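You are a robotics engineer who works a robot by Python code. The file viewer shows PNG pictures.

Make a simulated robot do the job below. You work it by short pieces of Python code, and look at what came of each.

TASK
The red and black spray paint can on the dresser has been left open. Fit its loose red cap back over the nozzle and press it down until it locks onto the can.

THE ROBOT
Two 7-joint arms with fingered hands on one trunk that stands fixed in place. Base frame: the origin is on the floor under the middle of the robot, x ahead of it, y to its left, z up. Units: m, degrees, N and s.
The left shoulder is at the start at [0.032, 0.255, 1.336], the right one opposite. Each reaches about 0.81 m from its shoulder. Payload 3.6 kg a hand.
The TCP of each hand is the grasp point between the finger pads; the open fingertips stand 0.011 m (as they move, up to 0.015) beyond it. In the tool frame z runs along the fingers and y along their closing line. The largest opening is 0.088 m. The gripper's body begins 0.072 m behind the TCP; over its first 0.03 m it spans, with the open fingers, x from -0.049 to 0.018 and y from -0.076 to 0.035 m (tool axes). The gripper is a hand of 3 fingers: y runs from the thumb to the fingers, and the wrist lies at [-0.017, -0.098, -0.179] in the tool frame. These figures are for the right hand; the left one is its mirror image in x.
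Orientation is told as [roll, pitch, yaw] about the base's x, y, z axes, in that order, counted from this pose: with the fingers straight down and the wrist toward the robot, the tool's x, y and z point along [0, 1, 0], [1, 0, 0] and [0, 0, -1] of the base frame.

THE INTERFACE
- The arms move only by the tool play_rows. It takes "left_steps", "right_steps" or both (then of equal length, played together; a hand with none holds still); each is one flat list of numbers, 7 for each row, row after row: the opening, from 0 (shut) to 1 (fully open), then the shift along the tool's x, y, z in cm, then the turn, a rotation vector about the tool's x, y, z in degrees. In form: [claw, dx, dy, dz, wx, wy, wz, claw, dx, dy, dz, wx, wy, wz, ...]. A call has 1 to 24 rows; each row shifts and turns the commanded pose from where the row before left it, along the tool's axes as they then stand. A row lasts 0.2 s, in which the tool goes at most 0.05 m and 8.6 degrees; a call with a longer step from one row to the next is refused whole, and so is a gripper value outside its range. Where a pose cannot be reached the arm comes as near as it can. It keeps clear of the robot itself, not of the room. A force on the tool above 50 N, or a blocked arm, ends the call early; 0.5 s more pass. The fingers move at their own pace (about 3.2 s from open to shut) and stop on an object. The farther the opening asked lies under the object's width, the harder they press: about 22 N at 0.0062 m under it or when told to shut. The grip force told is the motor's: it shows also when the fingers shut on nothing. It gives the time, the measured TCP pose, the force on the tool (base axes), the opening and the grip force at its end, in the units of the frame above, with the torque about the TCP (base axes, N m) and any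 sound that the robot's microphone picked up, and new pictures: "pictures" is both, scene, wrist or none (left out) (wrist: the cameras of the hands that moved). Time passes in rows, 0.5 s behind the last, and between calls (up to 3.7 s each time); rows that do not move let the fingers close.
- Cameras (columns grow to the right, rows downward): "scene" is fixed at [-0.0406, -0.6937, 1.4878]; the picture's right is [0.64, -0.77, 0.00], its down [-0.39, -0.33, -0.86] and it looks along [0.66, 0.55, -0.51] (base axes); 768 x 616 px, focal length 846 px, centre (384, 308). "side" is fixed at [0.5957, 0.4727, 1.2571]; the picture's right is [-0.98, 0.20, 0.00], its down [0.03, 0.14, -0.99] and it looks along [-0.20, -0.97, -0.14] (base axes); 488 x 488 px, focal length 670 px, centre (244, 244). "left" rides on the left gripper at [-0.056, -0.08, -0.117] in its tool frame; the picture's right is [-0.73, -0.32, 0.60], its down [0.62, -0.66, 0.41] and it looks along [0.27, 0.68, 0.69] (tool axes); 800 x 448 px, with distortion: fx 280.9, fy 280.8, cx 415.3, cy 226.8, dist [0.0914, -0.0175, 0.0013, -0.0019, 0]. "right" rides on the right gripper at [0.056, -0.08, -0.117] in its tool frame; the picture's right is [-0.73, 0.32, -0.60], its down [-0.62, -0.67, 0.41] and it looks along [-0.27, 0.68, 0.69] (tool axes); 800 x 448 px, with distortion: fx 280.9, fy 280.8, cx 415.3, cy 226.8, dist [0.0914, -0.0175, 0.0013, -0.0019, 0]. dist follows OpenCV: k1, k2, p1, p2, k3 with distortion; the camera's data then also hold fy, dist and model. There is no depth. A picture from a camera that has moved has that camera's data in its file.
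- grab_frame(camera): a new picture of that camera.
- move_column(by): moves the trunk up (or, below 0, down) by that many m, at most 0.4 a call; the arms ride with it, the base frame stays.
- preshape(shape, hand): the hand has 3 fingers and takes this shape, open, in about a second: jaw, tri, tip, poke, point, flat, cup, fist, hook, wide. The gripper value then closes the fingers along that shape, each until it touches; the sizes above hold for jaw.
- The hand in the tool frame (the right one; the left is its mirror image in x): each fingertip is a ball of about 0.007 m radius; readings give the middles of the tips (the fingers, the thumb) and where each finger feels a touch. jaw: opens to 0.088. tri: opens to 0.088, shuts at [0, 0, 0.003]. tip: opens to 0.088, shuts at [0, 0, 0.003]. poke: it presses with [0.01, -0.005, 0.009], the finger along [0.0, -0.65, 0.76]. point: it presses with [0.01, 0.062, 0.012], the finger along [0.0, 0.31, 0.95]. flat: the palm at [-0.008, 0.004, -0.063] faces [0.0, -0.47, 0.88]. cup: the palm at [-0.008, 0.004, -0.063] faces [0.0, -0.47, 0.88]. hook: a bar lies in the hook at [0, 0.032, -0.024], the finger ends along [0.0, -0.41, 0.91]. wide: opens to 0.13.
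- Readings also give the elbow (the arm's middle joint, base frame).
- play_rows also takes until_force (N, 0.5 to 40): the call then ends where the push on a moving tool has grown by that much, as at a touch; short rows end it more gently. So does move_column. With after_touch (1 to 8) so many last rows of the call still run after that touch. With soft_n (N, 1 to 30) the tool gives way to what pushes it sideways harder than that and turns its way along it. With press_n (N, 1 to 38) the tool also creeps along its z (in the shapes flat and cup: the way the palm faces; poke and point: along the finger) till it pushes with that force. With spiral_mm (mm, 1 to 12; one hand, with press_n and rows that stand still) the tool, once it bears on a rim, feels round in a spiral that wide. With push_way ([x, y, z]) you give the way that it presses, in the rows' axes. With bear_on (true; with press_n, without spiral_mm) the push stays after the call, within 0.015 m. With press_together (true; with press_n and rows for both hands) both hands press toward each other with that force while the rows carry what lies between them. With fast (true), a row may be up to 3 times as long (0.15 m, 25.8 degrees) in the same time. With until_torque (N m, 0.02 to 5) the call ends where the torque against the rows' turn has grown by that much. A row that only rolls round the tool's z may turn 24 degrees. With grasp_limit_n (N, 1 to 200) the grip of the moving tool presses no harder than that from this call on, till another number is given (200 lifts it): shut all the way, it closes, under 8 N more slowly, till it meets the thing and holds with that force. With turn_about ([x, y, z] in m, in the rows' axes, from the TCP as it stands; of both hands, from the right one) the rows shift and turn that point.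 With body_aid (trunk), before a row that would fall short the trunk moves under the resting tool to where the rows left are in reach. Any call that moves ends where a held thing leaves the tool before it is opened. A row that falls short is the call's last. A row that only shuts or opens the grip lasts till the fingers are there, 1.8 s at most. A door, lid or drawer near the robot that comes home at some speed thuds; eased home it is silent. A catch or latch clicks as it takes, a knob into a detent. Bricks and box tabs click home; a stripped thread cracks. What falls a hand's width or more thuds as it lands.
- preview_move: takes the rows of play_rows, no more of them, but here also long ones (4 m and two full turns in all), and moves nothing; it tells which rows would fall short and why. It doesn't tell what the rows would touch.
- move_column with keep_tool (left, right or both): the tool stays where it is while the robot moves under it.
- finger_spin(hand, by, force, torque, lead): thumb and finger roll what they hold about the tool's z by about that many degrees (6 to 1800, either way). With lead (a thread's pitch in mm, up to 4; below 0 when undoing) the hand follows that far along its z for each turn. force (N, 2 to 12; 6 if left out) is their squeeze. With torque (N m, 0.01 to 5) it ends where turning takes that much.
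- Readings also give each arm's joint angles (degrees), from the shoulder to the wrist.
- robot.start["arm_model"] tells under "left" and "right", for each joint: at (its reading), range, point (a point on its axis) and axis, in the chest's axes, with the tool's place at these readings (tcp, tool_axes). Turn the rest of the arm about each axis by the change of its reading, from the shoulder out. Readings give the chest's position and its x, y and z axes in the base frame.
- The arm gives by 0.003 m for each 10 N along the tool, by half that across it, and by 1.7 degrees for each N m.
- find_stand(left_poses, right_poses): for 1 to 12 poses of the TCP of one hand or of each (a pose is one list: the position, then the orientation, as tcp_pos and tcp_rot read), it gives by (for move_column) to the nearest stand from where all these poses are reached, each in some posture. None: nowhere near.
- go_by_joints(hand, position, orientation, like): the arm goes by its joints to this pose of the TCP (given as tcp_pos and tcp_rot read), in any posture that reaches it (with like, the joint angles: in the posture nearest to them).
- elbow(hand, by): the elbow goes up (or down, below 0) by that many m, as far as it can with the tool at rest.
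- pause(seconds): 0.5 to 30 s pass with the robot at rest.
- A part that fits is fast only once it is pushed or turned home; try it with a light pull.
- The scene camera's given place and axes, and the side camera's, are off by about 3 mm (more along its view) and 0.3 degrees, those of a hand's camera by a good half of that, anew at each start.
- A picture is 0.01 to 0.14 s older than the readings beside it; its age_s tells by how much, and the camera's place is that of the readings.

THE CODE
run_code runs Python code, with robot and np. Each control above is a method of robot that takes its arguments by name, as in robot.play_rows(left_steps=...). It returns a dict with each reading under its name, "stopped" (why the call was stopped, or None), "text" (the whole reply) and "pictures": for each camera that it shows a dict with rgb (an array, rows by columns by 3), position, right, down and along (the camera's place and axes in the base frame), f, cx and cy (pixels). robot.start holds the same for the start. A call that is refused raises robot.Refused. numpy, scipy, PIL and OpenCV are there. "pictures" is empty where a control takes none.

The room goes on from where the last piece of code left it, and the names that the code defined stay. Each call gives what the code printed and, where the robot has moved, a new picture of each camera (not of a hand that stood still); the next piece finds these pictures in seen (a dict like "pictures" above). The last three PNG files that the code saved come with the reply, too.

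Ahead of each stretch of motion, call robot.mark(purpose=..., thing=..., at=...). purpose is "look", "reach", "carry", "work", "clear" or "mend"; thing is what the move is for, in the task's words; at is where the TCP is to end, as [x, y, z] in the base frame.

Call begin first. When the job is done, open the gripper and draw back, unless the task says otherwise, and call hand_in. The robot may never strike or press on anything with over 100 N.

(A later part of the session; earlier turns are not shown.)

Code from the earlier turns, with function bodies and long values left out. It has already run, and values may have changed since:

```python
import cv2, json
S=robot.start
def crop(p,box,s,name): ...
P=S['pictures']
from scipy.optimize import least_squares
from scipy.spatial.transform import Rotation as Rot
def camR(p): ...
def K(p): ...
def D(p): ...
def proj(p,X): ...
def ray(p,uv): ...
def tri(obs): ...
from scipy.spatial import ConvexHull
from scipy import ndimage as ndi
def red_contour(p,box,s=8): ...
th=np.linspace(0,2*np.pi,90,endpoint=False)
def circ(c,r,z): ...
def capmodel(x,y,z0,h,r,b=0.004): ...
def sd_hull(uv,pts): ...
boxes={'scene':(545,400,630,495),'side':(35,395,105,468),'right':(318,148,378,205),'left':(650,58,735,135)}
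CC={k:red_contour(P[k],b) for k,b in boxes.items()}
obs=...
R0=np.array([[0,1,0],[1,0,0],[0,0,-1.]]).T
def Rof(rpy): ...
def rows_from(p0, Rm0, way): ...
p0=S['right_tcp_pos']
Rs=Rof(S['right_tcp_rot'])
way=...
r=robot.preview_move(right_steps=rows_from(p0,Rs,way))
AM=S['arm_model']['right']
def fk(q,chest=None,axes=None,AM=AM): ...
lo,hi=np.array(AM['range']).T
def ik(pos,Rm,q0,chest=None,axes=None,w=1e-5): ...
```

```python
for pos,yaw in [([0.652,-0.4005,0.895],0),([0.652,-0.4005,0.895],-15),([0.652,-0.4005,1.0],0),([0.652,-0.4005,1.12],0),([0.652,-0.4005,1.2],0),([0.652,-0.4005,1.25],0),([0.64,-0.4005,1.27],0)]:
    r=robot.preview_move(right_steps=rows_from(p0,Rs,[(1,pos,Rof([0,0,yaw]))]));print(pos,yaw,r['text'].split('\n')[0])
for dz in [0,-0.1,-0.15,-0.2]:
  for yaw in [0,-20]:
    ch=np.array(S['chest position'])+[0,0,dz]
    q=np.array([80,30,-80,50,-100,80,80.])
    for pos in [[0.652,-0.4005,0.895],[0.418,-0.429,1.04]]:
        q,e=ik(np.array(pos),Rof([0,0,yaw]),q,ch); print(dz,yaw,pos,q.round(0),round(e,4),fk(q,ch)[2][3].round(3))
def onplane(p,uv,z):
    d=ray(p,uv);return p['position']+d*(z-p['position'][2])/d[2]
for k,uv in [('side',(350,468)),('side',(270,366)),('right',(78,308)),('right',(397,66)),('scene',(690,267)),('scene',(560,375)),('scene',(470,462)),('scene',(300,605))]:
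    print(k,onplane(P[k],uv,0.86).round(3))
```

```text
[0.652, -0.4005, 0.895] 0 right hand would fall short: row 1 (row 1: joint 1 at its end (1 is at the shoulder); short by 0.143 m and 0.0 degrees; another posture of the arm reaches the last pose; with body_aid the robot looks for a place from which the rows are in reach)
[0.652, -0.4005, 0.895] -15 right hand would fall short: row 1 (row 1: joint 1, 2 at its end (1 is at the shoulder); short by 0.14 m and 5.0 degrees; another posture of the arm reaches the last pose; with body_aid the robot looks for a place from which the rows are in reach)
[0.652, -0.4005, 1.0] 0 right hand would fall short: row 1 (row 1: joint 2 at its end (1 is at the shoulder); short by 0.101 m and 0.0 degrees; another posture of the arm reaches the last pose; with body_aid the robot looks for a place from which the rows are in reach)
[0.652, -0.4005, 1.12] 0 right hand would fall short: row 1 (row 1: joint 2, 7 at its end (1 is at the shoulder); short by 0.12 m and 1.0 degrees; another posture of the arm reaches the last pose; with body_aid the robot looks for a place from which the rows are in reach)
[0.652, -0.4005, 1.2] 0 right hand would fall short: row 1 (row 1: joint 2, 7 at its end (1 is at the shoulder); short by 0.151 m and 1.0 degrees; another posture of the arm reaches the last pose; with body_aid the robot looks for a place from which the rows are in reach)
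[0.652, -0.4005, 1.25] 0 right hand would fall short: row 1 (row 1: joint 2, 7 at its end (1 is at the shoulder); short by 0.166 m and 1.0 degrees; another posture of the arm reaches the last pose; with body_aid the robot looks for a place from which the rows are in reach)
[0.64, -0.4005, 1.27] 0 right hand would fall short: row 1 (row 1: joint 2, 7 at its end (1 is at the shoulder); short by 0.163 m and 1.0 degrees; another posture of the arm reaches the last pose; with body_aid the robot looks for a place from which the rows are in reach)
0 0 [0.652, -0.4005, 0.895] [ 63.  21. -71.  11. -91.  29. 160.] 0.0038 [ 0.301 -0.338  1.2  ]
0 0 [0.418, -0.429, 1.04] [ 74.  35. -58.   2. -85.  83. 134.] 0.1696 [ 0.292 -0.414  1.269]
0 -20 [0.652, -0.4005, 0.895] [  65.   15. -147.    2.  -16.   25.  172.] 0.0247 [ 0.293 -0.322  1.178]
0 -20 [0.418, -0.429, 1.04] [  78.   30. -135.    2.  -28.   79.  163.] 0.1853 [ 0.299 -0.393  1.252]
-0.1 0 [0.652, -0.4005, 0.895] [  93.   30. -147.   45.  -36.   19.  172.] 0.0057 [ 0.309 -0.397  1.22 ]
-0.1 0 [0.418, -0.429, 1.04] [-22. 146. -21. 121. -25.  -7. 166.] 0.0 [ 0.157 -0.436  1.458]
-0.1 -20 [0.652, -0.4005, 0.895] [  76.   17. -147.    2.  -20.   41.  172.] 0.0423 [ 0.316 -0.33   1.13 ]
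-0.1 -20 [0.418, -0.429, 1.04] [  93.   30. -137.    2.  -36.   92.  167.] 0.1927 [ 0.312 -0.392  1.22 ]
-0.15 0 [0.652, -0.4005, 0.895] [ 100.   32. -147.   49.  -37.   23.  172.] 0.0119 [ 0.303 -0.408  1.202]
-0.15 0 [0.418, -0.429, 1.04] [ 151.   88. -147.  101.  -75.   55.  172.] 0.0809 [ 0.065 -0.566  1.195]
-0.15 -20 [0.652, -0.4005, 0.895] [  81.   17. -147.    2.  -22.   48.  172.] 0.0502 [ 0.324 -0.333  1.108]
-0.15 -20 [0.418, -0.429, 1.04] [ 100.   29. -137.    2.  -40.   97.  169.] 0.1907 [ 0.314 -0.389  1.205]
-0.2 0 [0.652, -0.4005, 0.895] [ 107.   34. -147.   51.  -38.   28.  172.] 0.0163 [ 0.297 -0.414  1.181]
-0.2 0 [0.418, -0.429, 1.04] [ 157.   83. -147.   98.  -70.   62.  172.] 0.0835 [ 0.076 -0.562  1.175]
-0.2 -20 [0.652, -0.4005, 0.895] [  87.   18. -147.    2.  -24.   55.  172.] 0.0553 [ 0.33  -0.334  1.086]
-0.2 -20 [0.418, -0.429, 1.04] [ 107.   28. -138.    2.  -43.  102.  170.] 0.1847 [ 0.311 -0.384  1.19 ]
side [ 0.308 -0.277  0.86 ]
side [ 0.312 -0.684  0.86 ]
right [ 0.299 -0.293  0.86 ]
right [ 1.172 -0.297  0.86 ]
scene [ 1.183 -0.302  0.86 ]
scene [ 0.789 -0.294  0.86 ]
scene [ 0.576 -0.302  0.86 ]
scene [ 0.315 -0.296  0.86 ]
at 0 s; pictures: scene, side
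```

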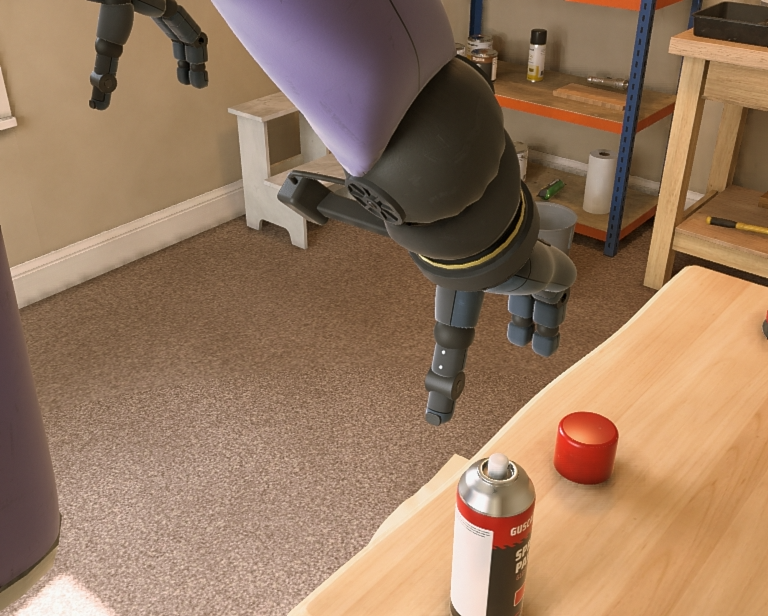

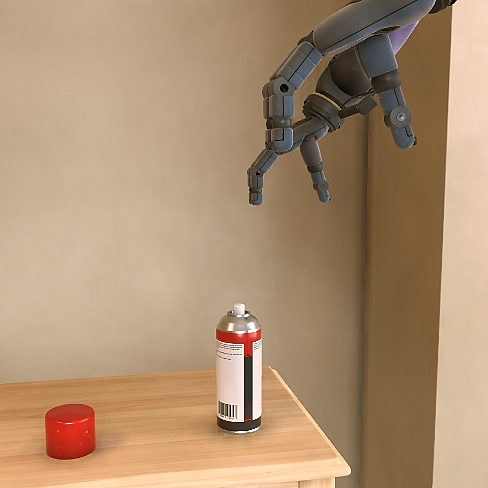

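```python
for dz in [0,-0.08,-0.12,-0.15,-0.2]:
  for yaw in [0,-20]:
    ch=np.array(S['chest position'])+[0,0,dz]
    q=np.array([75,35,90,50,80,-50,70.])
    for pos in [[0.652,-0.4005,0.98],[0.652,-0.4005,0.895],[0.55,-0.41,1.1],[0.418,-0.429,1.1],[0.418,-0.429,1.04]]:
        q,e=ik(np.array(pos),Rof([0,0,yaw]),q,ch); print(dz,yaw,pos,q.round(0),round(e,4),fk(q,ch)[2][3].round(3))
```

```text
0 0 [0.652, -0.4005, 0.98] [ 91.   4. 143.  46.  91.  30. 111.] 0.0 [ 0.341 -0.292  1.309]
0 0 [0.652, -0.4005, 0.895] [ 69.  12. 132.  11.  86.  29. 136.] 0.0038 [ 0.301 -0.338  1.2  ]
0 0 [0.55, -0.41, 1.1] [ 87.  22. 121.   2.  78.  73. 149.] 0.1026 [ 0.309 -0.395  1.3  ]
0 0 [0.418, -0.429, 1.1] [ 84.  34. 123.   2.  86.  90. 136.] 0.1771 [ 0.273 -0.447  1.289]
0 0 [0.418, -0.429, 1.04] [ 75.  34. 124.   2.  93.  83. 132.] 0.1696 [ 0.262 -0.448  1.251]
0 -20 [0.652, -0.4005, 0.98] [ 90.  -4. 135.  51.  87.  23. 140.] 0.0 [ 0.343 -0.252  1.308]
0 -20 [0.652, -0.4005, 0.895] [ 72.   3. 124.  24.  78.  22. 165.] 0.0 [ 0.317 -0.295  1.214]
0 -20 [0.55, -0.41, 1.1] [104. -23. 117.  96. 118.  47. 111.] 0.0 [ 0.324 -0.156  1.387]
0 -20 [0.418, -0.429, 1.1] [110. -23. 120. 124. 131.  60.  82.] 0.0 [ 0.318 -0.155  1.414]
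0 -20 [0.418, -0.429, 1.04] [101. -21. 124. 120. 141.  60.  78.] 0.0 [ 0.329 -0.164  1.369]
-0.08 0 [0.652, -0.4005, 0.98] [104.   1. 143.  56.  85.  33. 112.] 0.0 [ 0.341 -0.279  1.297]
-0.08 0 [0.652, -0.4005, 0.895] [ 91.   5. 146.  45.  88.  29. 111.] 0.0 [ 0.34  -0.297  1.227]
-0.08 0 [0.55, -0.41, 1.1] [131.  -5. 141.  93.  90.  39.  92.] 0.0 [ 0.288 -0.247  1.436]
-0.08 0 [0.418, -0.429, 1.1] [141.  -5. 134. 121. 103.  47.  64.] 0.0 [ 0.251 -0.249  1.48 ]
-0.08 0 [0.418, -0.429, 1.04] [132.  -2. 137. 121. 116.  49.  53.] 0.0 [ 0.284 -0.263  1.44 ]
-0.08 -20 [0.652, -0.4005, 0.98] [101.  -7. 134.  61.  84.  27. 139.] 0.0 [ 0.342 -0.235  1.289]
-0.08 -20 [0.652, -0.4005, 0.895] [ 90.  -4. 136.  50.  86.  22. 140.] 0.0 [ 0.343 -0.255  1.225]
-0.08 -20 [0.55, -0.41, 1.1] [126. -16. 134.  96.  95.  35. 114.] 0.0 [ 0.295 -0.19   1.413]
-0.08 -20 [0.418, -0.429, 1.1] [132. -19. 127. 125. 113.  48.  84.] 0.0 [ 0.273 -0.174  1.438]
-0.08 -20 [0.418, -0.429, 1.04] [122. -18. 129. 125. 127.  50.  76.] 0.0 [ 0.303 -0.182  1.394]
-0.12 0 [0.652, -0.4005, 0.98] [108.  -0. 141.  59.  83.  36. 115.] 0.0 [ 0.337 -0.272  1.283]
-0.12 0 [0.652, -0.4005, 0.895] [ 97.   3. 145.  51.  88.  31. 110.] 0.0 [ 0.343 -0.288  1.223]
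-0.12 0 [0.55, -0.41, 1.1] [134.  -6. 138.  92.  84.  42. 100.] 0.0 [ 0.276 -0.238  1.411]
-0.12 0 [0.418, -0.429, 1.1] [147.  -6. 133. 120.  93.  46.  72.] 0.0 [ 0.226 -0.242  1.461]
-0.12 0 [0.418, -0.429, 1.04] [139.  -3. 136. 121. 107.  46.  59.] 0.0 [ 0.26  -0.257  1.43 ]
-0.12 -20 [0.652, -0.4005, 0.98] [106.  -9. 131.  63.  82.  31. 141.] 0.0 [ 0.338 -0.227  1.272]
-0.12 -20 [0.652, -0.4005, 0.895] [ 96.  -6. 135.  56.  86.  24. 138.] 0.0 [ 0.344 -0.244  1.217]
-0.12 -20 [0.55, -0.41, 1.1] [130. -17. 132.  95.  87.  37. 121.] 0.0 [ 0.282 -0.186  1.39 ]
-0.12 -20 [0.418, -0.429, 1.1] [139. -19. 127. 124. 103.  45.  90.] 0.0 [ 0.248 -0.173  1.427]
-0.12 -20 [0.418, -0.429, 1.04] [130. -18. 129. 125. 118.  47.  80.] 0.0 [ 0.282 -0.18   1.389]
-0.15 0 [0.652, -0.4005, 0.98] [111.  -1. 139.  60.  81.  39. 117.] 0.0 [ 0.333 -0.266  1.269]
-0.15 0 [0.652, -0.4005, 0.895] [101.   2. 143.  55.  87.  33. 111.] 0.0 [ 0.342 -0.281  1.216]
-0.15 0 [0.55, -0.41, 1.1] [136.  -8. 135.  90.  81.  46. 104.] 0.0 [ 0.27  -0.23   1.388]
-0.15 0 [0.418, -0.429, 1.1] [150.  -8. 131. 118.  87.  47.  79.] 0.0 [ 0.213 -0.231  1.44 ]
-0.15 0 [0.418, -0.429, 1.04] [143.  -5. 134. 121. 100.  46.  66.] 0.0 [ 0.244 -0.248  1.416]
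-0.15 -20 [0.652, -0.4005, 0.98] [108. -10. 129.  64.  81.  34. 143.] 0.0 [ 0.335 -0.221  1.256]
-0.15 -20 [0.652, -0.4005, 0.895] [ 99.  -7. 133.  59.  86.  27. 139.] 0.0 [ 0.343 -0.236  1.207]
-0.15 -20 [0.55, -0.41, 1.1] [131. -18. 128.  94.  83.  42. 126.] 0.0 [ 0.276 -0.18   1.366]
-0.15 -20 [0.418, -0.429, 1.1] [143. -20. 125. 122.  95.  46.  97.] 0.0 [ 0.233 -0.168  1.409]
-0.15 -20 [0.418, -0.429, 1.04] [134. -19. 128. 125. 111.  46.  85.] 0.0 [ 0.266 -0.176  1.379]
-0.2 0 [0.652, -0.4005, 0.98] [115.  -3. 134.  60.  79.  44. 122.] 0.0 [ 0.327 -0.258  1.24 ]
-0.2 0 [0.652, -0.4005, 0.895] [107.  -1. 139.  59.  86.  37. 114.] 0.0 [ 0.338 -0.268  1.196]
-0.2 0 [0.55, -0.41, 1.1] [137. -11. 130.  87.  77.  53. 111.] 0.0 [ 0.262 -0.219  1.345]
-0.2 0 [0.418, -0.429, 1.1] [152. -12. 126. 114.  79.  54.  89.] 0.0 [ 0.2   -0.21   1.397]
-0.2 0 [0.418, -0.429, 1.04] [147.  -9. 130. 119.  90.  49.  77.] 0.0 [ 0.223 -0.227  1.382]
-0.2 -20 [0.652, -0.4005, 0.98] [111. -12. 124.  64.  79.  40. 147.] 0.0 [ 0.329 -0.214  1.225]
-0.2 -20 [0.652, -0.4005, 0.895] [104. -10. 129.  63.  85.  32. 141.] 0.0 [ 0.339 -0.223  1.184]
-0.2 -20 [0.55, -0.41, 1.1] [133. -20. 122.  90.  78.  49. 133.] 0.0 [ 0.269 -0.172  1.323]
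-0.2 -20 [0.418, -0.429, 1.1] [146. -23. 121. 118.  84.  50. 107.] 0.0 [ 0.217 -0.156  1.368]
-0.2 -20 [0.418, -0.429, 1.04] [140. -21. 124. 123.  98.  47.  95.] 0.0 [ 0.243 -0.165  1.349]
at 0 s; pictures: none, as the robot has not moved
```

```python
rng=np.random.default_rng(0)
ch=np.array(S['chest position'])+[0,0,-0.12]
for pos in [[0.652,-0.4005,0.98],[0.418,-0.429,1.04],[0.5,-0.43,1.12]]:
    sols=[]
    for i in range(60):
        q0=rng.uniform(lo,hi);q0[3]=80
        q,e=ik(np.array(pos),Rof([0,0,0]),q0,ch,w=1e-6)
        if e<1e-4 and all(np.abs(q-s).max()>15 for s in sols): sols.append(q)
    print(pos)
    for q in sorted(sols,key=lambda q:q[2]): print('  ',q.round(0),fk(q,ch)[2][3].round(3),'margin',np.minimum(q-lo,hi-q).min().round(0))
```

```text
[0.652, -0.4005, 0.98]
   [ 110.   35. -147.   59.  -57.   26. -168.] [ 0.29  -0.421  1.276] margin 0.0
   [ 110.   36. -145.   59.  121.  -26.   13.] [ 0.288 -0.423  1.274] margin 2.0
   [ 100.   43. -120.   59.  -84.   37. -161.] [ 0.277 -0.448  1.236] margin 11.0
   [  97.   44. -113.   59.   91.  -40.   20.] [ 0.274 -0.451  1.225] margin 34.0
   [  90.   45.  -99.   59.  -97.   45. -161.] [ 0.271 -0.456  1.204] margin 11.0
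   [ 79.  45. -76.  59.  70. -53.  17.] [ 0.267 -0.455  1.169] margin 57.0
   [  72.   43.  -63.   59. -117.   58. -166.] [ 0.267 -0.449  1.147] margin 6.0
   [ 65.  39. -45.  59.  53. -64.   9.] [ 0.268 -0.436  1.12 ] margin 51.0
   [  64.   38.  -41.   59. -130.   66. -172.] [ 0.269 -0.431  1.114] margin 0.0
   [ 59.  32. -25.  59.  39. -71.   2.] [ 0.273 -0.409  1.09 ] margin 44.0
   [ 56.  20.  -0.  59.  19. -78. -10.] [ 0.286 -0.359  1.067] margin 37.0
   [  56.   18.    4.   59. -164.   78.  168.] [ 0.288 -0.351  1.066] margin 0.0
   [ 57.  10.  19.  59.   3. -80. -21.] [ 0.299 -0.315  1.066] margin 33.0
   [ 63.  -1.  40.  59. 164.  78. 146.] [ 0.316 -0.27   1.086] margin 0.0
   [ 73.  -8.  64.  59. -36. -73. -46.] [ 0.331 -0.235  1.127] margin 15.0
   [ 79. -10.  76.  59. 135.  68. 128.] [ 0.337 -0.226  1.153] margin 13.0
   [ 87. -11.  93.  59. 123.  61. 122.] [ 0.342 -0.223  1.189] margin 12.0
   [ 92. -10. 103.  59. -64. -57. -61.] [ 0.343 -0.226  1.21 ] margin 13.0
   [102.  -6. 125.  59. -82. -46. -65.] [ 0.342 -0.246  1.255] margin 17.0
   [103.  -5. 128.  59.  95.  44. 115.] [ 0.341 -0.25   1.261] margin 18.0
   [110.   2. 147.  59.  76.  33. 116.] [ 0.334 -0.284  1.291] margin 0.0
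   [ 110.    2.  147.   59. -104.  -33.  -64.] [ 0.334 -0.283  1.291] margin 0.0
[0.418, -0.429, 1.04]
   [ 143.   91. -140.  121.   69.  -60.   36.] [ 0.057 -0.566  1.213] margin 7.0
   [ 119.   91. -116.  121. -111.   59. -144.] [ 0.057 -0.566  1.215] margin 23.0
   [ 113.   91. -110.  121.   69.  -59.   36.] [ 0.057 -0.566  1.215] margin 23.0
   [  93.   91.  -91.  121. -111.   59. -144.] [ 0.057 -0.566  1.216] margin 23.0
   [ 87.  91. -84. 121.  70. -59.  36.] [ 0.057 -0.566  1.217] margin 23.0
   [  55.   91.  -53.  121. -110.   59. -144.] [ 0.057 -0.566  1.219] margin 23.0
   [ 50.  91. -48. 121.  70. -59.  36.] [ 0.057 -0.566  1.219] margin 23.0
   [  32.   91.  -30.  121. -110.   58. -143.] [ 0.057 -0.566  1.222] margin 23.0
   [-18. 147. -21. 121. 157.   4. -16.] [ 0.143 -0.433  1.448] margin 0.0
   [-17. 146. -21. 121.  -3.  -4. 143.] [ 0.14  -0.438  1.445] margin 1.0
   [ -17.  144.  -20.  121. -160.    4.  -60.] [ 0.136 -0.444  1.442] margin 3.0
   [-17. 144. -20. 121.  22.  -4. 117.] [ 0.136 -0.445  1.442] margin 3.0
   [ -14.  139.  -18.  121. -117.    9. -107.] [ 0.121 -0.468  1.427] margin 8.0
   [-14. 137. -17. 121.  66. -10.  70.] [ 0.118 -0.472  1.424] margin 10.0
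   [ -7. 120. -11. 121.  75. -28.  50.] [ 0.082 -0.527  1.362] margin 23.0
   [  7.  95.  -9. 121.  71. -54.  38.] [ 0.058 -0.565  1.243] margin 23.0
   [   8.   68.    9.  121. -118.   80. -154.] [ 0.072 -0.546  1.109] margin 18.0
   [ -7.  87.  12. 121.  68. -62.  35.] [ 0.057 -0.566  1.2  ] margin 23.0
   [ 13.  56.  13. 121.  55. -92.  19.] [ 0.092 -0.516  1.055] margin 23.0
   [  25.   27.   24.  121.   33. -115.   -5.] [ 0.165 -0.407  0.977] margin 0.0
   [-24.  89.  27. 121.  69. -60.  36.] [ 0.057 -0.566  1.21 ] margin 23.0
   [ -36.   89.   39.  121. -111.   60. -144.] [ 0.057 -0.566  1.213] margin 23.0
   [-56.  89.  58. 121.  69. -60.  36.] [ 0.057 -0.566  1.214] margin 10.0
   [  64.  -17.   62.  121.  -33. -115.  -74.] [ 0.308 -0.189  1.085] margin 0.0
   [ 80. -22.  77. 121. 134. 104.  92.] [ 0.325 -0.163  1.159] margin 1.0
   [100. -23.  98. 121. 122.  88.  79.] [ 0.327 -0.159  1.258] margin 0.0
   [130. -11. 127. 121. 110.  59.  65.] [ 0.287 -0.216  1.393] margin 12.0
   [ 134.   -8.  131.  121.  -71.  -53. -118.] [ 0.275 -0.235  1.412] margin 15.0
   [150.  11. 147. 121. 105.  28.  51.] [ 0.212 -0.329  1.461] margin 0.0
[0.5, -0.43, 1.12]
   [ 149.   67. -147.  101.   91.  -51.   30.] [ 0.127 -0.534  1.319] margin 0.0
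   [ 129.   73. -120.  101.   84.  -61.   30.] [ 0.131 -0.545  1.274] margin 27.0
   [ 110.   75.  -97.  101. -100.   67. -151.] [ 0.136 -0.548  1.247] margin 21.0
   [110.  75. -96. 101.  80. -67.  29.] [ 0.136 -0.548  1.246] margin 43.0
   [  86.   74.  -67.  101. -105.   74. -153.] [ 0.144 -0.547  1.215] margin 19.0
   [  69.   71.  -46.  101. -109.   80. -155.] [ 0.152 -0.542  1.188] margin 17.0
   [  56.   64.  -27.  101. -116.   88. -158.] [ 0.168 -0.528  1.15 ] margin 14.0
   [ 52.  58. -17. 101.  59. -94.  19.] [ 0.179 -0.516  1.127] margin 21.0
   [  49.   51.   -9.  101. -127.  100. -166.] [ 0.196 -0.495  1.102] margin 6.0
   [-20. 147.  -8. 101. 148. -17.  -2.] [ 0.154 -0.428  1.447] margin 0.0
   [ -19.  143.   -5.  101.  -45.   20. -172.] [ 0.148 -0.443  1.437] margin 0.0
   [-19. 133.   4. 101. 114. -29.  23.] [ 0.135 -0.481  1.406] margin 14.0
   [  49.   31.   10.  101.   31. -115.   -3.] [ 0.246 -0.418  1.057] margin 0.0
   [-25. 119.  21. 101.  97. -44.  30.] [ 0.127 -0.522  1.348] margin 28.0
   [ -28.  116.   27.  101.  -86.   48. -150.] [ 0.127 -0.529  1.333] margin 22.0
   [ 70.  -8.  48. 101. 149. 115. 125.] [ 0.328 -0.232  1.119] margin 0.0
   [-43. 108.  50. 101.  86. -58.  30.] [ 0.129 -0.543  1.288] margin 23.0
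   [  81.  -16.   62.  101.  -46. -106.  -67.] [ 0.336 -0.194  1.174] margin 7.0
   [ -54.  106.   64.  101.  -97.   62. -150.] [ 0.132 -0.546  1.269] margin 12.0
   [-61. 106.  72. 101.  82. -64.  29.] [ 0.134 -0.547  1.259] margin 5.0
   [ 94. -20.  78. 101. 122.  95. 104.] [ 0.333 -0.173  1.236] margin 3.0
   [103. -21.  89. 101. -65. -87. -80.] [ 0.326 -0.168  1.277] margin 2.0
   [111. -21.  98. 101. 109.  79.  97.] [ 0.317 -0.171  1.314] margin 2.0
   [121. -19. 110. 101. -78. -70. -86.] [ 0.302 -0.181  1.356] margin 4.0
   [125. -17. 115. 101.  99.  66.  93.] [ 0.294 -0.188  1.373] margin 6.0
   [138.  -8. 132. 101.  87.  49.  92.] [ 0.26  -0.23   1.429] margin 15.0
   [ 149.    4.  147.  101. -110.  -32.  -83.] [ 0.22  -0.292  1.463] margin 0.0
   [149.   4. 147. 101.  70.  32.  97.] [ 0.22  -0.292  1.463] margin 0.0
at 0 s; pictures: none, as the robot has not moved
```

```python
qs=np.array(AM['at'])
for yaw in [0,-20]:
  for seed in [[100,43,-120,59,96,-37,19],[90,45,-99,59,83,-45,19],[79,45,-76,59,70,-53,17],[65,39,-45,59,53,-64,9]]:
    q,e=ik(np.array([0.652,-0.4005,1.10]),Rof([0,0,yaw]),np.array(seed,float))
    print(yaw,q.round(0),round(e,4))
    for s in np.linspace(0.125,0.875,7):
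        p,Rq,pts=fk(qs+(q-qs)*s);print('    ',p.round(3),Rot.from_matrix(Rq@R0.T).as_euler('xyz',degrees=True).round(0),pts[3].round(2))
```

```text
0 [ 100.   43. -120.   59.   96.  -37.   19.] 0.0
     [ 0.345 -0.542  1.187] [  4.  -9. -13.] [ 0.   -0.5   1.53]
     [ 0.353 -0.593  1.149] [ 10. -11. -24.] [-0.02 -0.54  1.47]
     [ 0.374 -0.607  1.09 ] [ 15.  -8. -29.] [-0.   -0.56  1.4 ]
     [ 0.415 -0.586  1.034] [ 18.  -4. -29.] [ 0.04 -0.57  1.34]
     [ 0.469 -0.541  1.   ] [ 18.   0. -24.] [ 0.1  -0.56  1.3 ]
     [ 0.531 -0.489  0.997] [ 16.   2. -17.] [ 0.16 -0.53  1.29]
     [ 0.594 -0.44   1.029] [ 9.  2. -8.] [ 0.23 -0.5   1.31]
0 [ 90.  45. -99.  59.  83. -45.  19.] 0.0
     [ 0.354 -0.538  1.193] [  2. -10. -10.] [ 0.01 -0.49  1.54]
     [ 0.369 -0.593  1.167] [  6. -13. -20.] [-0.01 -0.53  1.47]
     [ 0.391 -0.618  1.121] [  9. -13. -26.] [-0.   -0.56  1.41]
     [ 0.43  -0.61   1.072] [ 12.  -9. -27.] [ 0.03 -0.57  1.35]
     [ 0.482 -0.574  1.037] [ 12.  -5. -24.] [ 0.09 -0.56  1.31]
     [ 0.542 -0.521  1.028] [ 10.  -2. -17.] [ 0.15 -0.54  1.29]
     [ 0.601 -0.46   1.048] [ 7. -1. -9.] [ 0.22 -0.5   1.29]
0 [ 79.  45. -76.  59.  70. -53.  16.] 0.0
     [ 0.364 -0.532  1.198] [ -1. -10.  -8.] [ 0.01 -0.49  1.54]
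     [ 0.387 -0.588  1.183] [  1. -15. -15.] [-0.   -0.53  1.48]
     [ 0.414 -0.62   1.151] [  3. -17. -21.] [ 0.01 -0.56  1.41]
     [ 0.451 -0.623  1.111] [  5. -14. -23.] [ 0.04 -0.57  1.35]
     [ 0.499 -0.597  1.077] [  5. -11. -22.] [ 0.09 -0.56  1.3 ]
     [ 0.554 -0.546  1.06 ] [  5.  -7. -17.] [ 0.15 -0.54  1.28]
     [ 0.608 -0.478  1.068] [ 3. -3. -9.] [ 0.21 -0.5   1.27]
0 [ 65.  39. -45.  59.  52. -64.   9.] 0.0
     [ 0.378 -0.522  1.202] [ -4. -11.  -3.] [ 0.02 -0.49  1.54]
     [ 0.416 -0.574  1.202] [ -5. -18.  -8.] [ 0.01 -0.53  1.47]
     [ 0.45  -0.611  1.187] [ -6. -22. -13.] [ 0.02 -0.56  1.41]
     [ 0.486 -0.625  1.161] [ -5. -21. -17.] [ 0.05 -0.57  1.34]
     [ 0.528 -0.611  1.13 ] [ -3. -18. -18.] [ 0.1  -0.56  1.29]
     [ 0.574 -0.566  1.104] [ -2. -13. -16.] [ 0.15 -0.53  1.25]
     [ 0.618 -0.494  1.093] [ -1.  -6. -10.] [ 0.21 -0.49  1.24]
-20 [ 103.   40. -126.   63.   80.  -43.   55.] 0.0
     [ 0.342 -0.54   1.183] [  6.  -8. -16.] [ 0.   -0.5   1.53]
     [ 0.349 -0.586  1.138] [ 14.  -9. -28.] [-0.02 -0.54  1.46]
     [ 0.372 -0.593  1.075] [ 20.  -4. -35.] [-0.   -0.56  1.39]
     [ 0.414 -0.566  1.018] [ 23.   2. -36.] [ 0.04 -0.57  1.33]
     [ 0.469 -0.518  0.984] [ 22.   6. -33.] [ 0.11 -0.56  1.3 ]
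     [ 0.53  -0.467  0.984] [ 18.   7. -28.] [ 0.18 -0.53  1.29]
     [ 0.593 -0.427  1.021] [ 10.   6. -24.] [ 0.24 -0.49  1.32]
-20 [  92.   43. -102.   63.   67.  -52.   51.] 0.0
     [ 0.351 -0.537  1.19 ] [  3.  -9. -13.] [ 0.01 -0.49  1.54]
     [ 0.366 -0.59   1.16 ] [  8. -12. -24.] [-0.01 -0.53  1.47]
     [ 0.389 -0.611  1.111] [ 13. -10. -32.] [ 0.   -0.56  1.4 ]
     [ 0.429 -0.599  1.061] [ 15.  -6. -35.] [ 0.04 -0.57  1.34]
     [ 0.482 -0.562  1.027] [ 15.  -2. -34.] [ 0.09 -0.56  1.3 ]
     [ 0.542 -0.509  1.02 ] [ 13.   1. -30.] [ 0.16 -0.54  1.29]
     [ 0.601 -0.453  1.044] [  8.   2. -25.] [ 0.22 -0.5   1.3 ]
-20 [ 79.  44. -78.  63.  55. -61.  46.] 0.0
     [ 0.361 -0.532  1.195] [  1. -10.  -9.] [ 0.01 -0.49  1.54]
     [ 0.385 -0.585  1.177] [  3. -15. -19.] [-0.   -0.53  1.47]
     [ 0.412 -0.615  1.142] [  6. -15. -26.] [ 0.01 -0.56  1.41]
     [ 0.45  -0.616  1.102] [  9. -13. -31.] [ 0.04 -0.57  1.35]
     [ 0.499 -0.589  1.069] [  9.  -9. -32.] [ 0.09 -0.56  1.3 ]
     [ 0.555 -0.538  1.054] [  8.  -5. -30.] [ 0.15 -0.54  1.27]
     [ 0.608 -0.473  1.064] [  5.  -2. -25.] [ 0.22 -0.5   1.27]
-20 [ 65.  38. -46.  63.  38. -71.  35.] 0.0
     [ 0.376 -0.52   1.199] [ -3. -11.  -5.] [ 0.02 -0.5   1.54]
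     [ 0.414 -0.57   1.196] [ -3. -18. -11.] [ 0.01 -0.54  1.47]
     [ 0.45  -0.605  1.18 ] [ -2. -22. -18.] [ 0.02 -0.56  1.4 ]
     [ 0.488 -0.618  1.153] [ -0. -22. -24.] [ 0.05 -0.57  1.34]
     [ 0.53  -0.603  1.124] [  1. -19. -28.] [ 0.1  -0.56  1.29]
     [ 0.577 -0.56   1.101] [  2. -13. -28.] [ 0.16 -0.53  1.25]
     [ 0.62  -0.49   1.091] [  1.  -7. -26.] [ 0.22 -0.48  1.23]
at 0 s; pictures: none, as the robot has not moved
```

```python
print('wall base',[onplane(P['right'],uv,0.0).round(2) for uv in [(405,440),(415,400)]], onplane(P['scene'],(100,283),0).round(2))
goal=np.array([0.652,-0.4005,1.08])
res=[]
for pos in [[0.40,-0.45,1.19],[0.45,-0.44,1.19],[0.5,-0.43,1.19],[0.55,-0.42,1.17],[0.6,-0.41,1.15],[0.64,-0.40,1.15],[0.5,-0.38,1.19],[0.45,-0.40,1.2]]:
  for seed in [[110,60,-110,90,80,-55,40],[90,60,-80,90,70,-65,40],[70,60,-55,90,60,-75,40],[55,55,-30,90,50,-85,30]]:
    q,e=ik(np.array(pos),Rof([0,0,-20]),np.array(seed,float))
    path=np.array([fk(qs+(q-qs)*s)[0] for s in np.linspace(0,1,21)])
    L=np.linalg.norm(np.diff(path,axis=0),axis=1).sum()+np.linalg.norm(goal-pos)
    u=(path[-1]-path[0]);u/=np.linalg.norm(u);dev=np.linalg.norm(np.cross(path-path[0],u),axis=1).max()
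    print(pos,q.round(0),'L',L.round(3),'dev',dev.round(3),'zmin',path[:,2].min().round(3),'ymin',path[:,1].min().round(3),'can',np.linalg.norm(path-[0.418,-0.429,1.03],axis=1).min().round(3),'elbow',fk(q)[2][3].round(2))
```

```text
wall base [array([ 0.48, -1.31,  0.  ]), array([ 0.64, -1.3 ,  0.  ])] [1.36 1.83 0.  ]
[0.4, -0.45, 1.19] [ 114.   92. -105.  126.   63.  -75.   56.] L 0.538 dev 0.087 zmin 1.152 ymin -0.553 can 0.144 elbow [ 0.05 -0.57  1.33]
[0.4, -0.45, 1.19] [ 89.  92. -81. 126.  64. -74.  57.] L 0.485 dev 0.077 zmin 1.168 ymin -0.54 can 0.155 elbow [ 0.05 -0.57  1.34]
[0.4, -0.45, 1.19] [ 67.  93. -59. 126.  64. -73.  57.] L 0.44 dev 0.064 zmin 1.179 ymin -0.523 can 0.16 elbow [ 0.05 -0.57  1.35]
[0.4, -0.45, 1.19] [ 49.  93. -42. 126.  64. -72.  58.] L 0.408 dev 0.05 zmin 1.185 ymin -0.506 can 0.162 elbow [ 0.05 -0.57  1.35]
[0.45, -0.44, 1.19] [ 115.   82. -108.  117.   64.  -71.   59.] L 0.543 dev 0.096 zmin 1.136 ymin -0.557 can 0.124 elbow [ 0.1  -0.56  1.35]
[0.45, -0.44, 1.19] [ 89.  83. -81. 117.  62. -75.  57.] L 0.494 dev 0.09 zmin 1.156 ymin -0.549 can 0.144 elbow [ 0.1  -0.56  1.34]
[0.45, -0.44, 1.19] [ 66.  81. -56. 117.  61. -78.  55.] L 0.45 dev 0.079 zmin 1.172 ymin -0.533 can 0.155 elbow [ 0.1  -0.56  1.32]
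[0.45, -0.44, 1.19] [ 41.  75. -26. 117.  57. -85.  51.] L 0.408 dev 0.057 zmin 1.185 ymin -0.505 can 0.162 elbow [ 0.11 -0.55  1.28]
[0.5, -0.43, 1.19] [ 114.   73. -111.  107.   65.  -68.   59.] L 0.56 dev 0.11 zmin 1.118 ymin -0.563 can 0.112 elbow [ 0.14 -0.54  1.37]
[0.5, -0.43, 1.19] [ 89.  74. -81. 107.  61. -74.  56.] L 0.515 dev 0.108 zmin 1.145 ymin -0.561 can 0.142 elbow [ 0.15 -0.55  1.34]
[0.5, -0.43, 1.19] [ 68.  71. -55. 107.  57. -81.  52.] L 0.476 dev 0.099 zmin 1.165 ymin -0.549 can 0.16 elbow [ 0.15 -0.54  1.3 ]
[0.5, -0.43, 1.19] [ 49.  62. -28. 107.  49. -91.  44.] L 0.442 dev 0.084 zmin 1.183 ymin -0.527 can 0.175 elbow [ 0.16 -0.52  1.25]
[0.55, -0.42, 1.17] [ 110.   63. -112.   96.   66.  -62.   60.] L 0.573 dev 0.128 zmin 1.089 ymin -0.571 can 0.1 elbow [ 0.19 -0.52  1.38]
[0.55, -0.42, 1.17] [ 88.  65. -83.  96.  59. -71.  55.] L 0.533 dev 0.128 zmin 1.12 ymin -0.575 can 0.139 elbow [ 0.19 -0.52  1.33]
[0.55, -0.42, 1.17] [ 69.  62. -57.  96.  53. -79.  49.] L 0.499 dev 0.122 zmin 1.144 ymin -0.567 can 0.162 elbow [ 0.19 -0.52  1.29]
[0.55, -0.42, 1.17] [ 54.  53. -32.  96.  43. -89.  40.] L 0.47 dev 0.112 zmin 1.163 ymin -0.552 can 0.182 elbow [ 0.2  -0.49  1.23]
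[0.6, -0.41, 1.15] [ 106.   54. -113.   82.   69.  -56.   58.] L 0.6 dev 0.151 zmin 1.058 ymin -0.584 can 0.105 elbow [ 0.23 -0.49  1.37]
[0.6, -0.41, 1.15] [ 87.  55. -84.  82.  59. -67.  52.] L 0.563 dev 0.152 zmin 1.094 ymin -0.592 can 0.148 elbow [ 0.23 -0.49  1.32]
[0.6, -0.41, 1.15] [ 71.  52. -59.  82.  49. -76.  45.] L 0.533 dev 0.148 zmin 1.121 ymin -0.59 can 0.177 elbow [ 0.23 -0.49  1.28]
[0.6, -0.41, 1.15] [ 59.  45. -36.  82.  38. -84.  37.] L 0.51 dev 0.144 zmin 1.142 ymin -0.58 can 0.185 elbow [ 0.24 -0.46  1.23]
[0.64, -0.4, 1.15] [ 103.   46. -112.   69.   73.  -54.   53.] L 0.657 dev 0.176 zmin 1.038 ymin -0.599 can 0.123 elbow [ 0.27 -0.46  1.37]
[0.64, -0.4, 1.15] [ 88.  47. -85.  69.  60. -65.  48.] L 0.619 dev 0.176 zmin 1.079 ymin -0.611 can 0.168 elbow [ 0.26 -0.46  1.32]
[0.64, -0.4, 1.15] [ 75.  44. -61.  69.  48. -73.  41.] L 0.593 dev 0.175 zmin 1.112 ymin -0.612 can 0.186 elbow [ 0.27 -0.45  1.28]
[0.64, -0.4, 1.15] [ 65.  38. -39.  69.  36. -80.  33.] L 0.576 dev 0.175 zmin 1.138 ymin -0.608 can 0.186 elbow [ 0.27 -0.43  1.24]
[0.5, -0.38, 1.19] [ 114.   68. -111.  111.   63.  -71.   69.] L 0.565 dev 0.098 zmin 1.113 ymin -0.544 can 0.091 elbow [ 0.17 -0.53  1.38]
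[0.5, -0.38, 1.19] [ 90.  69. -82. 111.  59. -79.  64.] L 0.526 dev 0.098 zmin 1.136 ymin -0.542 can 0.12 elbow [ 0.17 -0.53  1.34]
[0.5, -0.38, 1.19] [ 69.  65. -56. 111.  54. -87.  59.] L 0.491 dev 0.095 zmin 1.154 ymin -0.531 can 0.139 elbow [ 0.18 -0.53  1.29]
[0.5, -0.38, 1.19] [ 51.  56. -30. 111.  45. -97.  50.] L 0.463 dev 0.089 zmin 1.17 ymin -0.512 can 0.157 elbow [ 0.19 -0.5   1.23]
[0.45, -0.4, 1.2] [ 116.   78. -108.  121.   64.  -75.   66.] L 0.55 dev 0.079 zmin 1.135 ymin -0.54 can 0.114 elbow [ 0.12 -0.55  1.37]
[0.45, -0.4, 1.2] [ 90.  78. -80. 121.  61. -80.  63.] L 0.503 dev 0.078 zmin 1.155 ymin -0.533 can 0.134 elbow [ 0.12 -0.55  1.34]
[0.45, -0.4, 1.2] [ 68.  76. -54. 121.  59. -85.  60.] L 0.464 dev 0.074 zmin 1.17 ymin -0.518 can 0.148 elbow [ 0.13 -0.55  1.31]
[0.45, -0.4, 1.2] [ 45.  67. -25. 121.  53. -95.  54.] L 0.431 dev 0.064 zmin 1.182 ymin -0.493 can 0.159 elbow [ 0.14 -0.54  1.26]
at 0 s; pictures: none, as the robot has not moved
```

```python
def show(r):
    print('\n'.join(l for l in r['text'].split('\n') if not l.startswith('left_')))
robot.mark(purpose='reach',thing='red cap',at=[0.652,-0.4005,0.895])
r=robot.go_by_joints(hand='right',position=[0.55,-0.42,1.18],orientation=[0,0,-20],like=[80,64,-72,96,56,-74,52]);show(r)
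if r['stopped'] is None and np.linalg.norm(np.array(r['right_tcp_pos'])-[0.55,-0.42,1.18])<0.01:
    r=robot.move_column(by=-0.10);show(r)
```

```text
clock: 4.6
right_tcp_pos: [0.5495, -0.4201, 1.1794]
right_tcp_rot: [0.1, 0.1, -20.0]
right_force: [-1.2, 0.0, -0.8]
right_torque: [0.02, 0.03, 0.02]
right_grip_width: 0.0876
right_gripper_force: 0.0
right_shape: jaw
right_fingertips: [[0.0101, 0.051, 0.0025], [-0.0103, 0.0512, 0.0032], [-0.0005, -0.0507, 0.0007]]
right_joint angles: [77.1, 63.7, -65.9, 96.8, 55.9, -77.9, 51.5]
right_elbow: [0.1916, -0.5211, 1.3081]
trunk travel left (down, up): [-0.478, 0.279]
chest position: [0.0159, -0.0005, 1.3365]
chest axes: [[0.9995, 0.0001, -0.0329], [0.0, 1.0, 0.0012], [0.0329, -0.0012, 0.9995]]
clock: 6.4
right_tcp_pos: [0.5493, -0.4204, 1.0805]
right_tcp_rot: [0.0, 0.0, -20.1]
right_force: [-0.2, -0.2, 0.1]
right_torque: [0.01, 0.02, -0.02]
right_grip_width: 0.0876
right_gripper_force: 0.1
right_shape: jaw
right_fingertips: [[0.0101, 0.051, 0.0025], [-0.0103, 0.0512, 0.0032], [-0.0005, -0.0507, 0.0007]]
right_joint angles: [58.6, 59.0, -36.6, 101.3, 47.7, -88.6, 45.2]
right_elbow: [0.2044, -0.5127, 1.1557]
trunk travel left (down, up): [-0.378, 0.379]
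chest position: [0.0335, -0.0025, 1.2372]
chest axes: [[0.997, 0.0001, -0.0775], [0.0, 1.0, 0.0011], [0.0775, -0.0011, 0.997]]
at 6 s; pictures: scene, right, left, side
```

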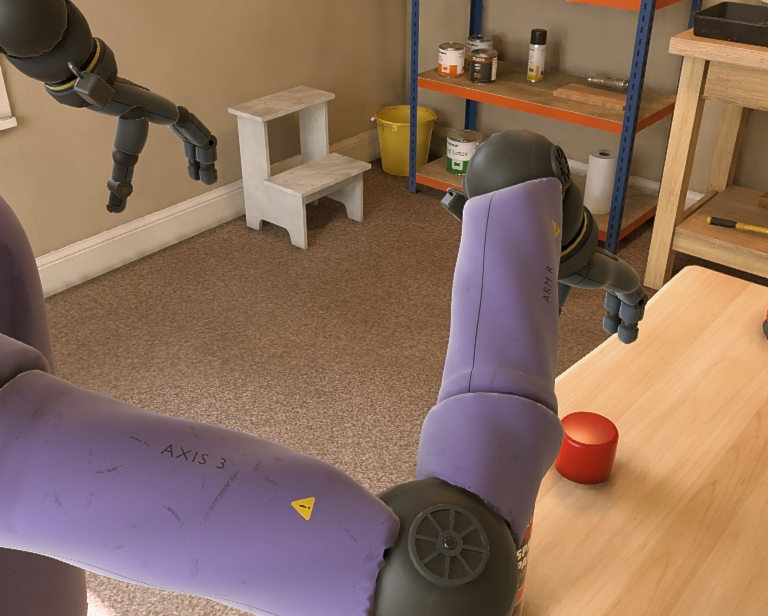

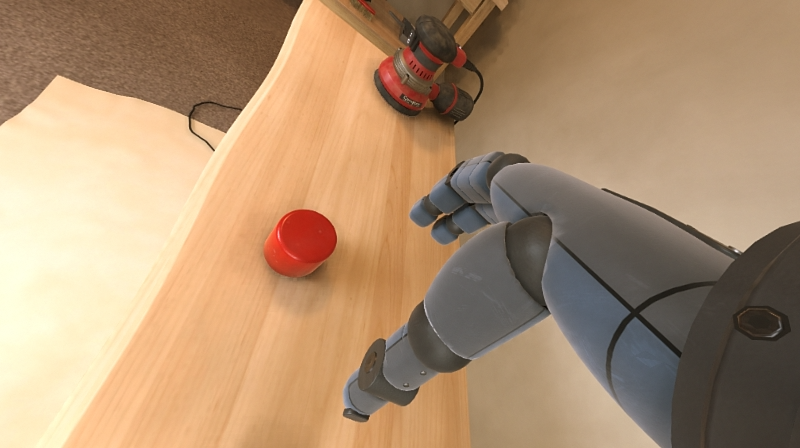

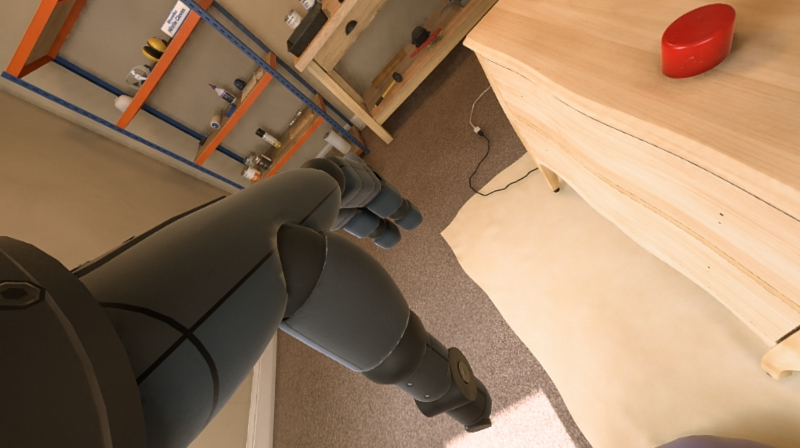

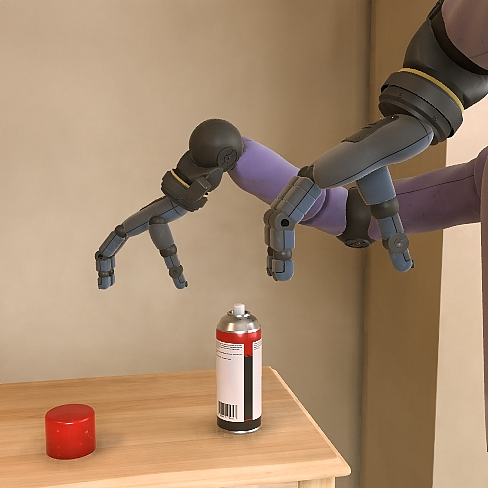

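```python
P1=dict(seen); last=r
c=red_contour(P1['right'],(255,200,345,285))
f=lambda v:sd_hull(proj(P1['right'],capmodel(v[0],v[1],0.8605,0.0514,0.0314)),c)
s=least_squares(f,[0.652,-0.4],x_scale=1e-3);print(s.x,np.std(s.fun))
f=lambda v:sd_hull(proj(P['right'],capmodel(v[0],v[1],0.8605,0.0514,0.0314)),CC['right'])
s=least_squares(f,[0.652,-0.4],x_scale=1e-3);print(s.x,np.std(s.fun))
f=lambda v:np.r_[sd_hull(proj(P['right'],capmodel(*v)),CC['right']),sd_hull(proj(P1['right'],capmodel(*v)),c)]
s=least_squares(f,[0.652,-0.4,0.86,0.05,0.03],x_scale=1e-3);print(s.x,np.std(s.fun))
C1=c
canpts=np.vstack([circ((0.418,-0.429),0.0325,1.007),circ((0.418,-0.429),0.016,1.028),circ((0.418,-0.429),0.008,1.04)])
def clear(e,w):
    u=w-e;t=np.clip((canpts-e)@u/(u@u),0,1);return np.linalg.norm(canpts-e-t[:,None]*u,axis=1).min()
ch,ax=r['chest position'],r['chest axes']
for z in [0.99,0.96,0.895]:
    for seed in [[110,35,-140,60,100,-30,50],[100,40,-120,63,80,-43,55],[92,43,-102,63,67,-52,51],[79,44,-78,63,55,-61,46],[65,38,-46,63,38,-71,35],[56,28,-20,63,18,-75,25],[56,15,5,63,0,-75,10]]:
        q,e=ik(np.array([0.652,-0.4005,z]),Rof([0,0,-20]),np.array(seed,float),ch,ax);pts=fk(q,ch,ax)[2]
        print(z,q.round(0),round(e,4),pts[3].round(3),'axis-to-can',clear(pts[3],pts[5]).round(3))
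```

```text
[ 0.65018232 -0.40041895] 0.5031636123992036
[ 0.64882817 -0.40052162] 0.16976351092600953
[ 0.6510546  -0.40072619  0.8573736   0.05357454  0.03147048] 0.40457434717744584
0.99 [ 115.   36. -147.   70.   86.  -33.   64.] 0.0 [ 0.304 -0.426  1.308] axis-to-can 0.179
0.99 [ 104.   44. -122.   70.   72.  -45.   61.] 0.0 [ 0.29  -0.455  1.264] axis-to-can 0.166
0.99 [  94.   47. -102.   70.   63.  -53.   56.] 0.0 [ 0.283 -0.465  1.228] axis-to-can 0.154
0.99 [ 80.  47. -78.  70.  53. -62.  50.] 0.0 [ 0.277 -0.465  1.184] axis-to-can 0.136
0.99 [ 63.  41. -45.  70.  37. -72.  38.] 0.0 [ 0.275 -0.443  1.124] axis-to-can 0.105
0.99 [ 54.  29. -19.  70.  20. -80.  25.] 0.0 [ 0.28  -0.398  1.078] axis-to-can 0.084
0.99 [ 52.  14.   4.  70.   1. -83.   9.] 0.0 [ 0.293 -0.333  1.054] axis-to-can 0.093
0.96 [ 111.   35. -147.   69.   83.  -30.   67.] 0.0 [ 0.311 -0.422  1.29 ] axis-to-can 0.156
0.96 [ 101.   43. -123.   69.   70.  -42.   63.] 0.0 [ 0.295 -0.451  1.249] axis-to-can 0.143
0.96 [  90.   46. -103.   69.   61.  -50.   58.] 0.0 [ 0.286 -0.461  1.214] axis-to-can 0.131
0.96 [ 77.  46. -78.  69.  51. -58.  51.] 0.0 [ 0.278 -0.461  1.171] axis-to-can 0.114
0.96 [ 60.  40. -46.  69.  36. -69.  39.] 0.0 [ 0.272 -0.44   1.113] axis-to-can 0.086
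0.96 [ 52.  28. -19.  69.  20. -75.  25.] 0.0 [ 0.274 -0.395  1.067] axis-to-can 0.069
0.96 [ 50.  14.   5.  69.   1. -78.   9.] 0.0 [ 0.286 -0.332  1.044] axis-to-can 0.082
0.895 [ 102.   32. -146.   62.   79.  -25.   73.] 0.0 [ 0.324 -0.409  1.247] axis-to-can 0.11
0.895 [  93.   40. -123.   62.   67.  -36.   66.] 0.0 [ 0.306 -0.436  1.213] axis-to-can 0.096
0.895 [  83.   43. -104.   62.   58.  -43.   60.] 0.0 [ 0.294 -0.446  1.183] axis-to-can 0.083
0.895 [ 71.  43. -80.  62.  48. -51.  52.] 0.0 [ 0.281 -0.447  1.144] axis-to-can 0.067
0.895 [ 56.  37. -47.  62.  33. -60.  40.] 0.0 [ 0.269 -0.426  1.09 ] axis-to-can 0.045
0.895 [ 48.  26. -20.  62.  18. -66.  26.] 0.0 [ 0.266 -0.386  1.05 ] axis-to-can 0.043
0.895 [ 46.  13.   5.  62.   0. -68.  10.] 0.0 [ 0.274 -0.328  1.029] axis-to-can 0.061
at 6 s; pictures: none, as the robot has not moved
```

```python
Rg=Rof([0,0,-20])
def bez(ctrl,n):
    ctrl=np.array(ctrl,float);ts=np.linspace(0,1,400);pts=[]
    for t in ts:
        c=ctrl
        while len(c)>1:c=c[:-1]*(1-t)+c[1:]*t
        pts.append(c[0])
    pts=np.array(pts);L=np.r_[0,np.cumsum(np.linalg.norm(np.diff(pts,axis=0),axis=1))]
    s=(1-np.cos(np.linspace(0,np.pi,n+1)[1:]))/2*L[-1]
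    return np.array([np.interp(s,L,pts[:,i]) for i in range(3)]).T
cur=np.array(last['right_tcp_pos'])
tgt=np.array([0.6512,-0.4006,0.965])
way=[(1,p,Rg) for p in bez([cur,[0.645,-0.402,1.06],tgt],7)]
r=robot.play_rows(right_steps=rows_from(cur,Rof(last['right_tcp_rot']),way));show(r);last=r
```

```text
clock: 8.1
right_tcp_pos: [0.6532, -0.4002, 0.9637]
right_tcp_rot: [-0.1, 0.1, -20.1]
right_force: [-0.3, 0.1, -0.4]
right_torque: [0.01, 0.06, 0.0]
right_grip_width: 0.0876
right_gripper_force: 0.0
right_shape: jaw
right_fingertips: [[0.0101, 0.051, 0.0025], [-0.0103, 0.0512, 0.0032], [0.0, -0.0523, 0.0014]]
right_joint angles: [59.9, 39.5, -43.5, 69.6, 35.0, -70.3, 38.3]
right_elbow: [0.2685, -0.4374, 1.1096]
right joints allow a turn about the tool's z of: [70.0, -60.0]
trunk travel left (down, up): [-0.378, 0.379]
chest position: [0.0335, -0.002, 1.2362]
chest axes: [[0.9969, 0.0001, -0.0782], [-0.0001, 1.0, 0.001], [0.0782, -0.001, 0.9969]]
at 8 s; pictures: scene, right, side
```

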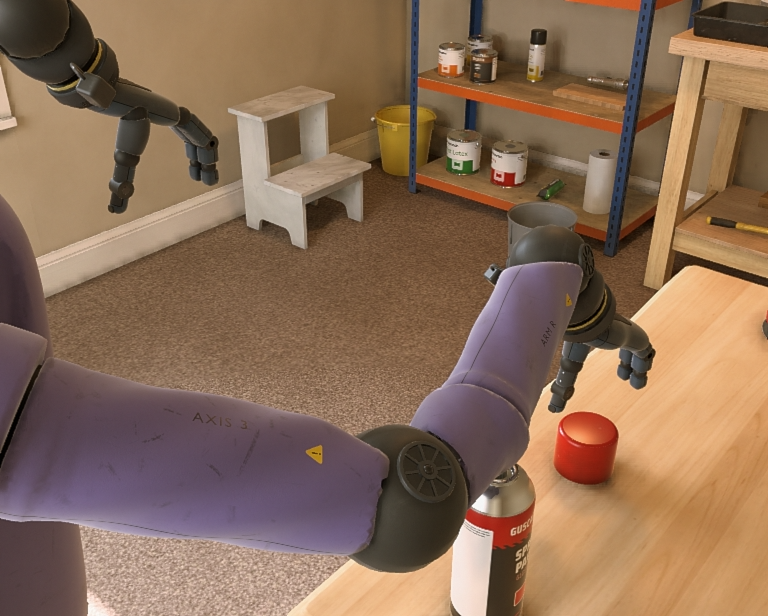

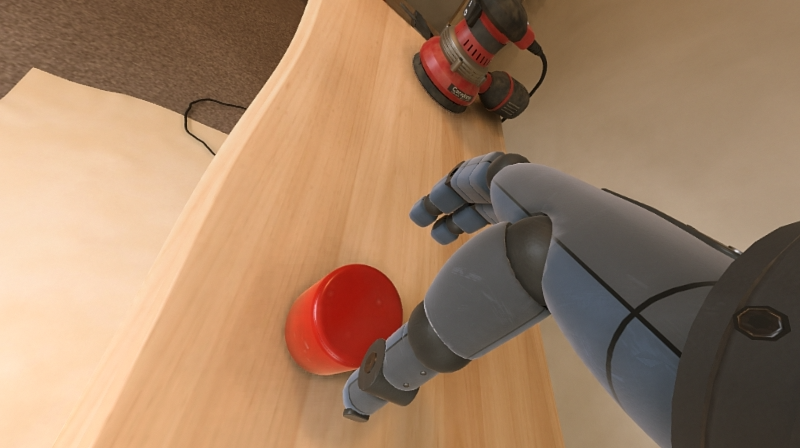

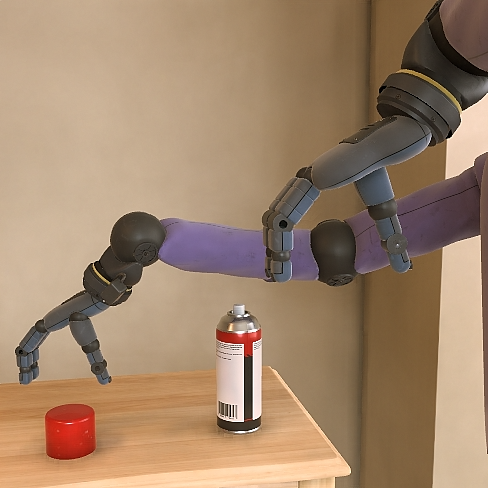

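```python
P2=dict(seen)
r=robot.elbow(hand='right',by=0.14);show(r);last=r
```

```text
clock: 10.5
right_tcp_pos: [0.6534, -0.4002, 0.964]
right_tcp_rot: [0.0, 0.0, -20.1]
right_force: [-0.6, -0.3, -0.6]
right_torque: [0.02, -0.01, 0.04]
right_grip_width: 0.0876
right_gripper_force: 0.0
right_shape: jaw
right_fingertips: [[0.0101, 0.051, 0.0025], [-0.0103, 0.0512, 0.0032], [0.0, -0.0523, 0.0014]]
right_joint angles: [102.3, 43.4, -123.1, 69.7, 70.2, -42.8, 62.9]
right_elbow: [0.2938, -0.4503, 1.2525]
trunk travel left (down, up): [-0.378, 0.379]
chest position: [0.0336, -0.0017, 1.2357]
chest axes: [[0.9969, 0.0, -0.0786], [0.0, 1.0, 0.0008], [0.0786, -0.0008, 0.9969]]
at 11 s; pictures: scene, side
```

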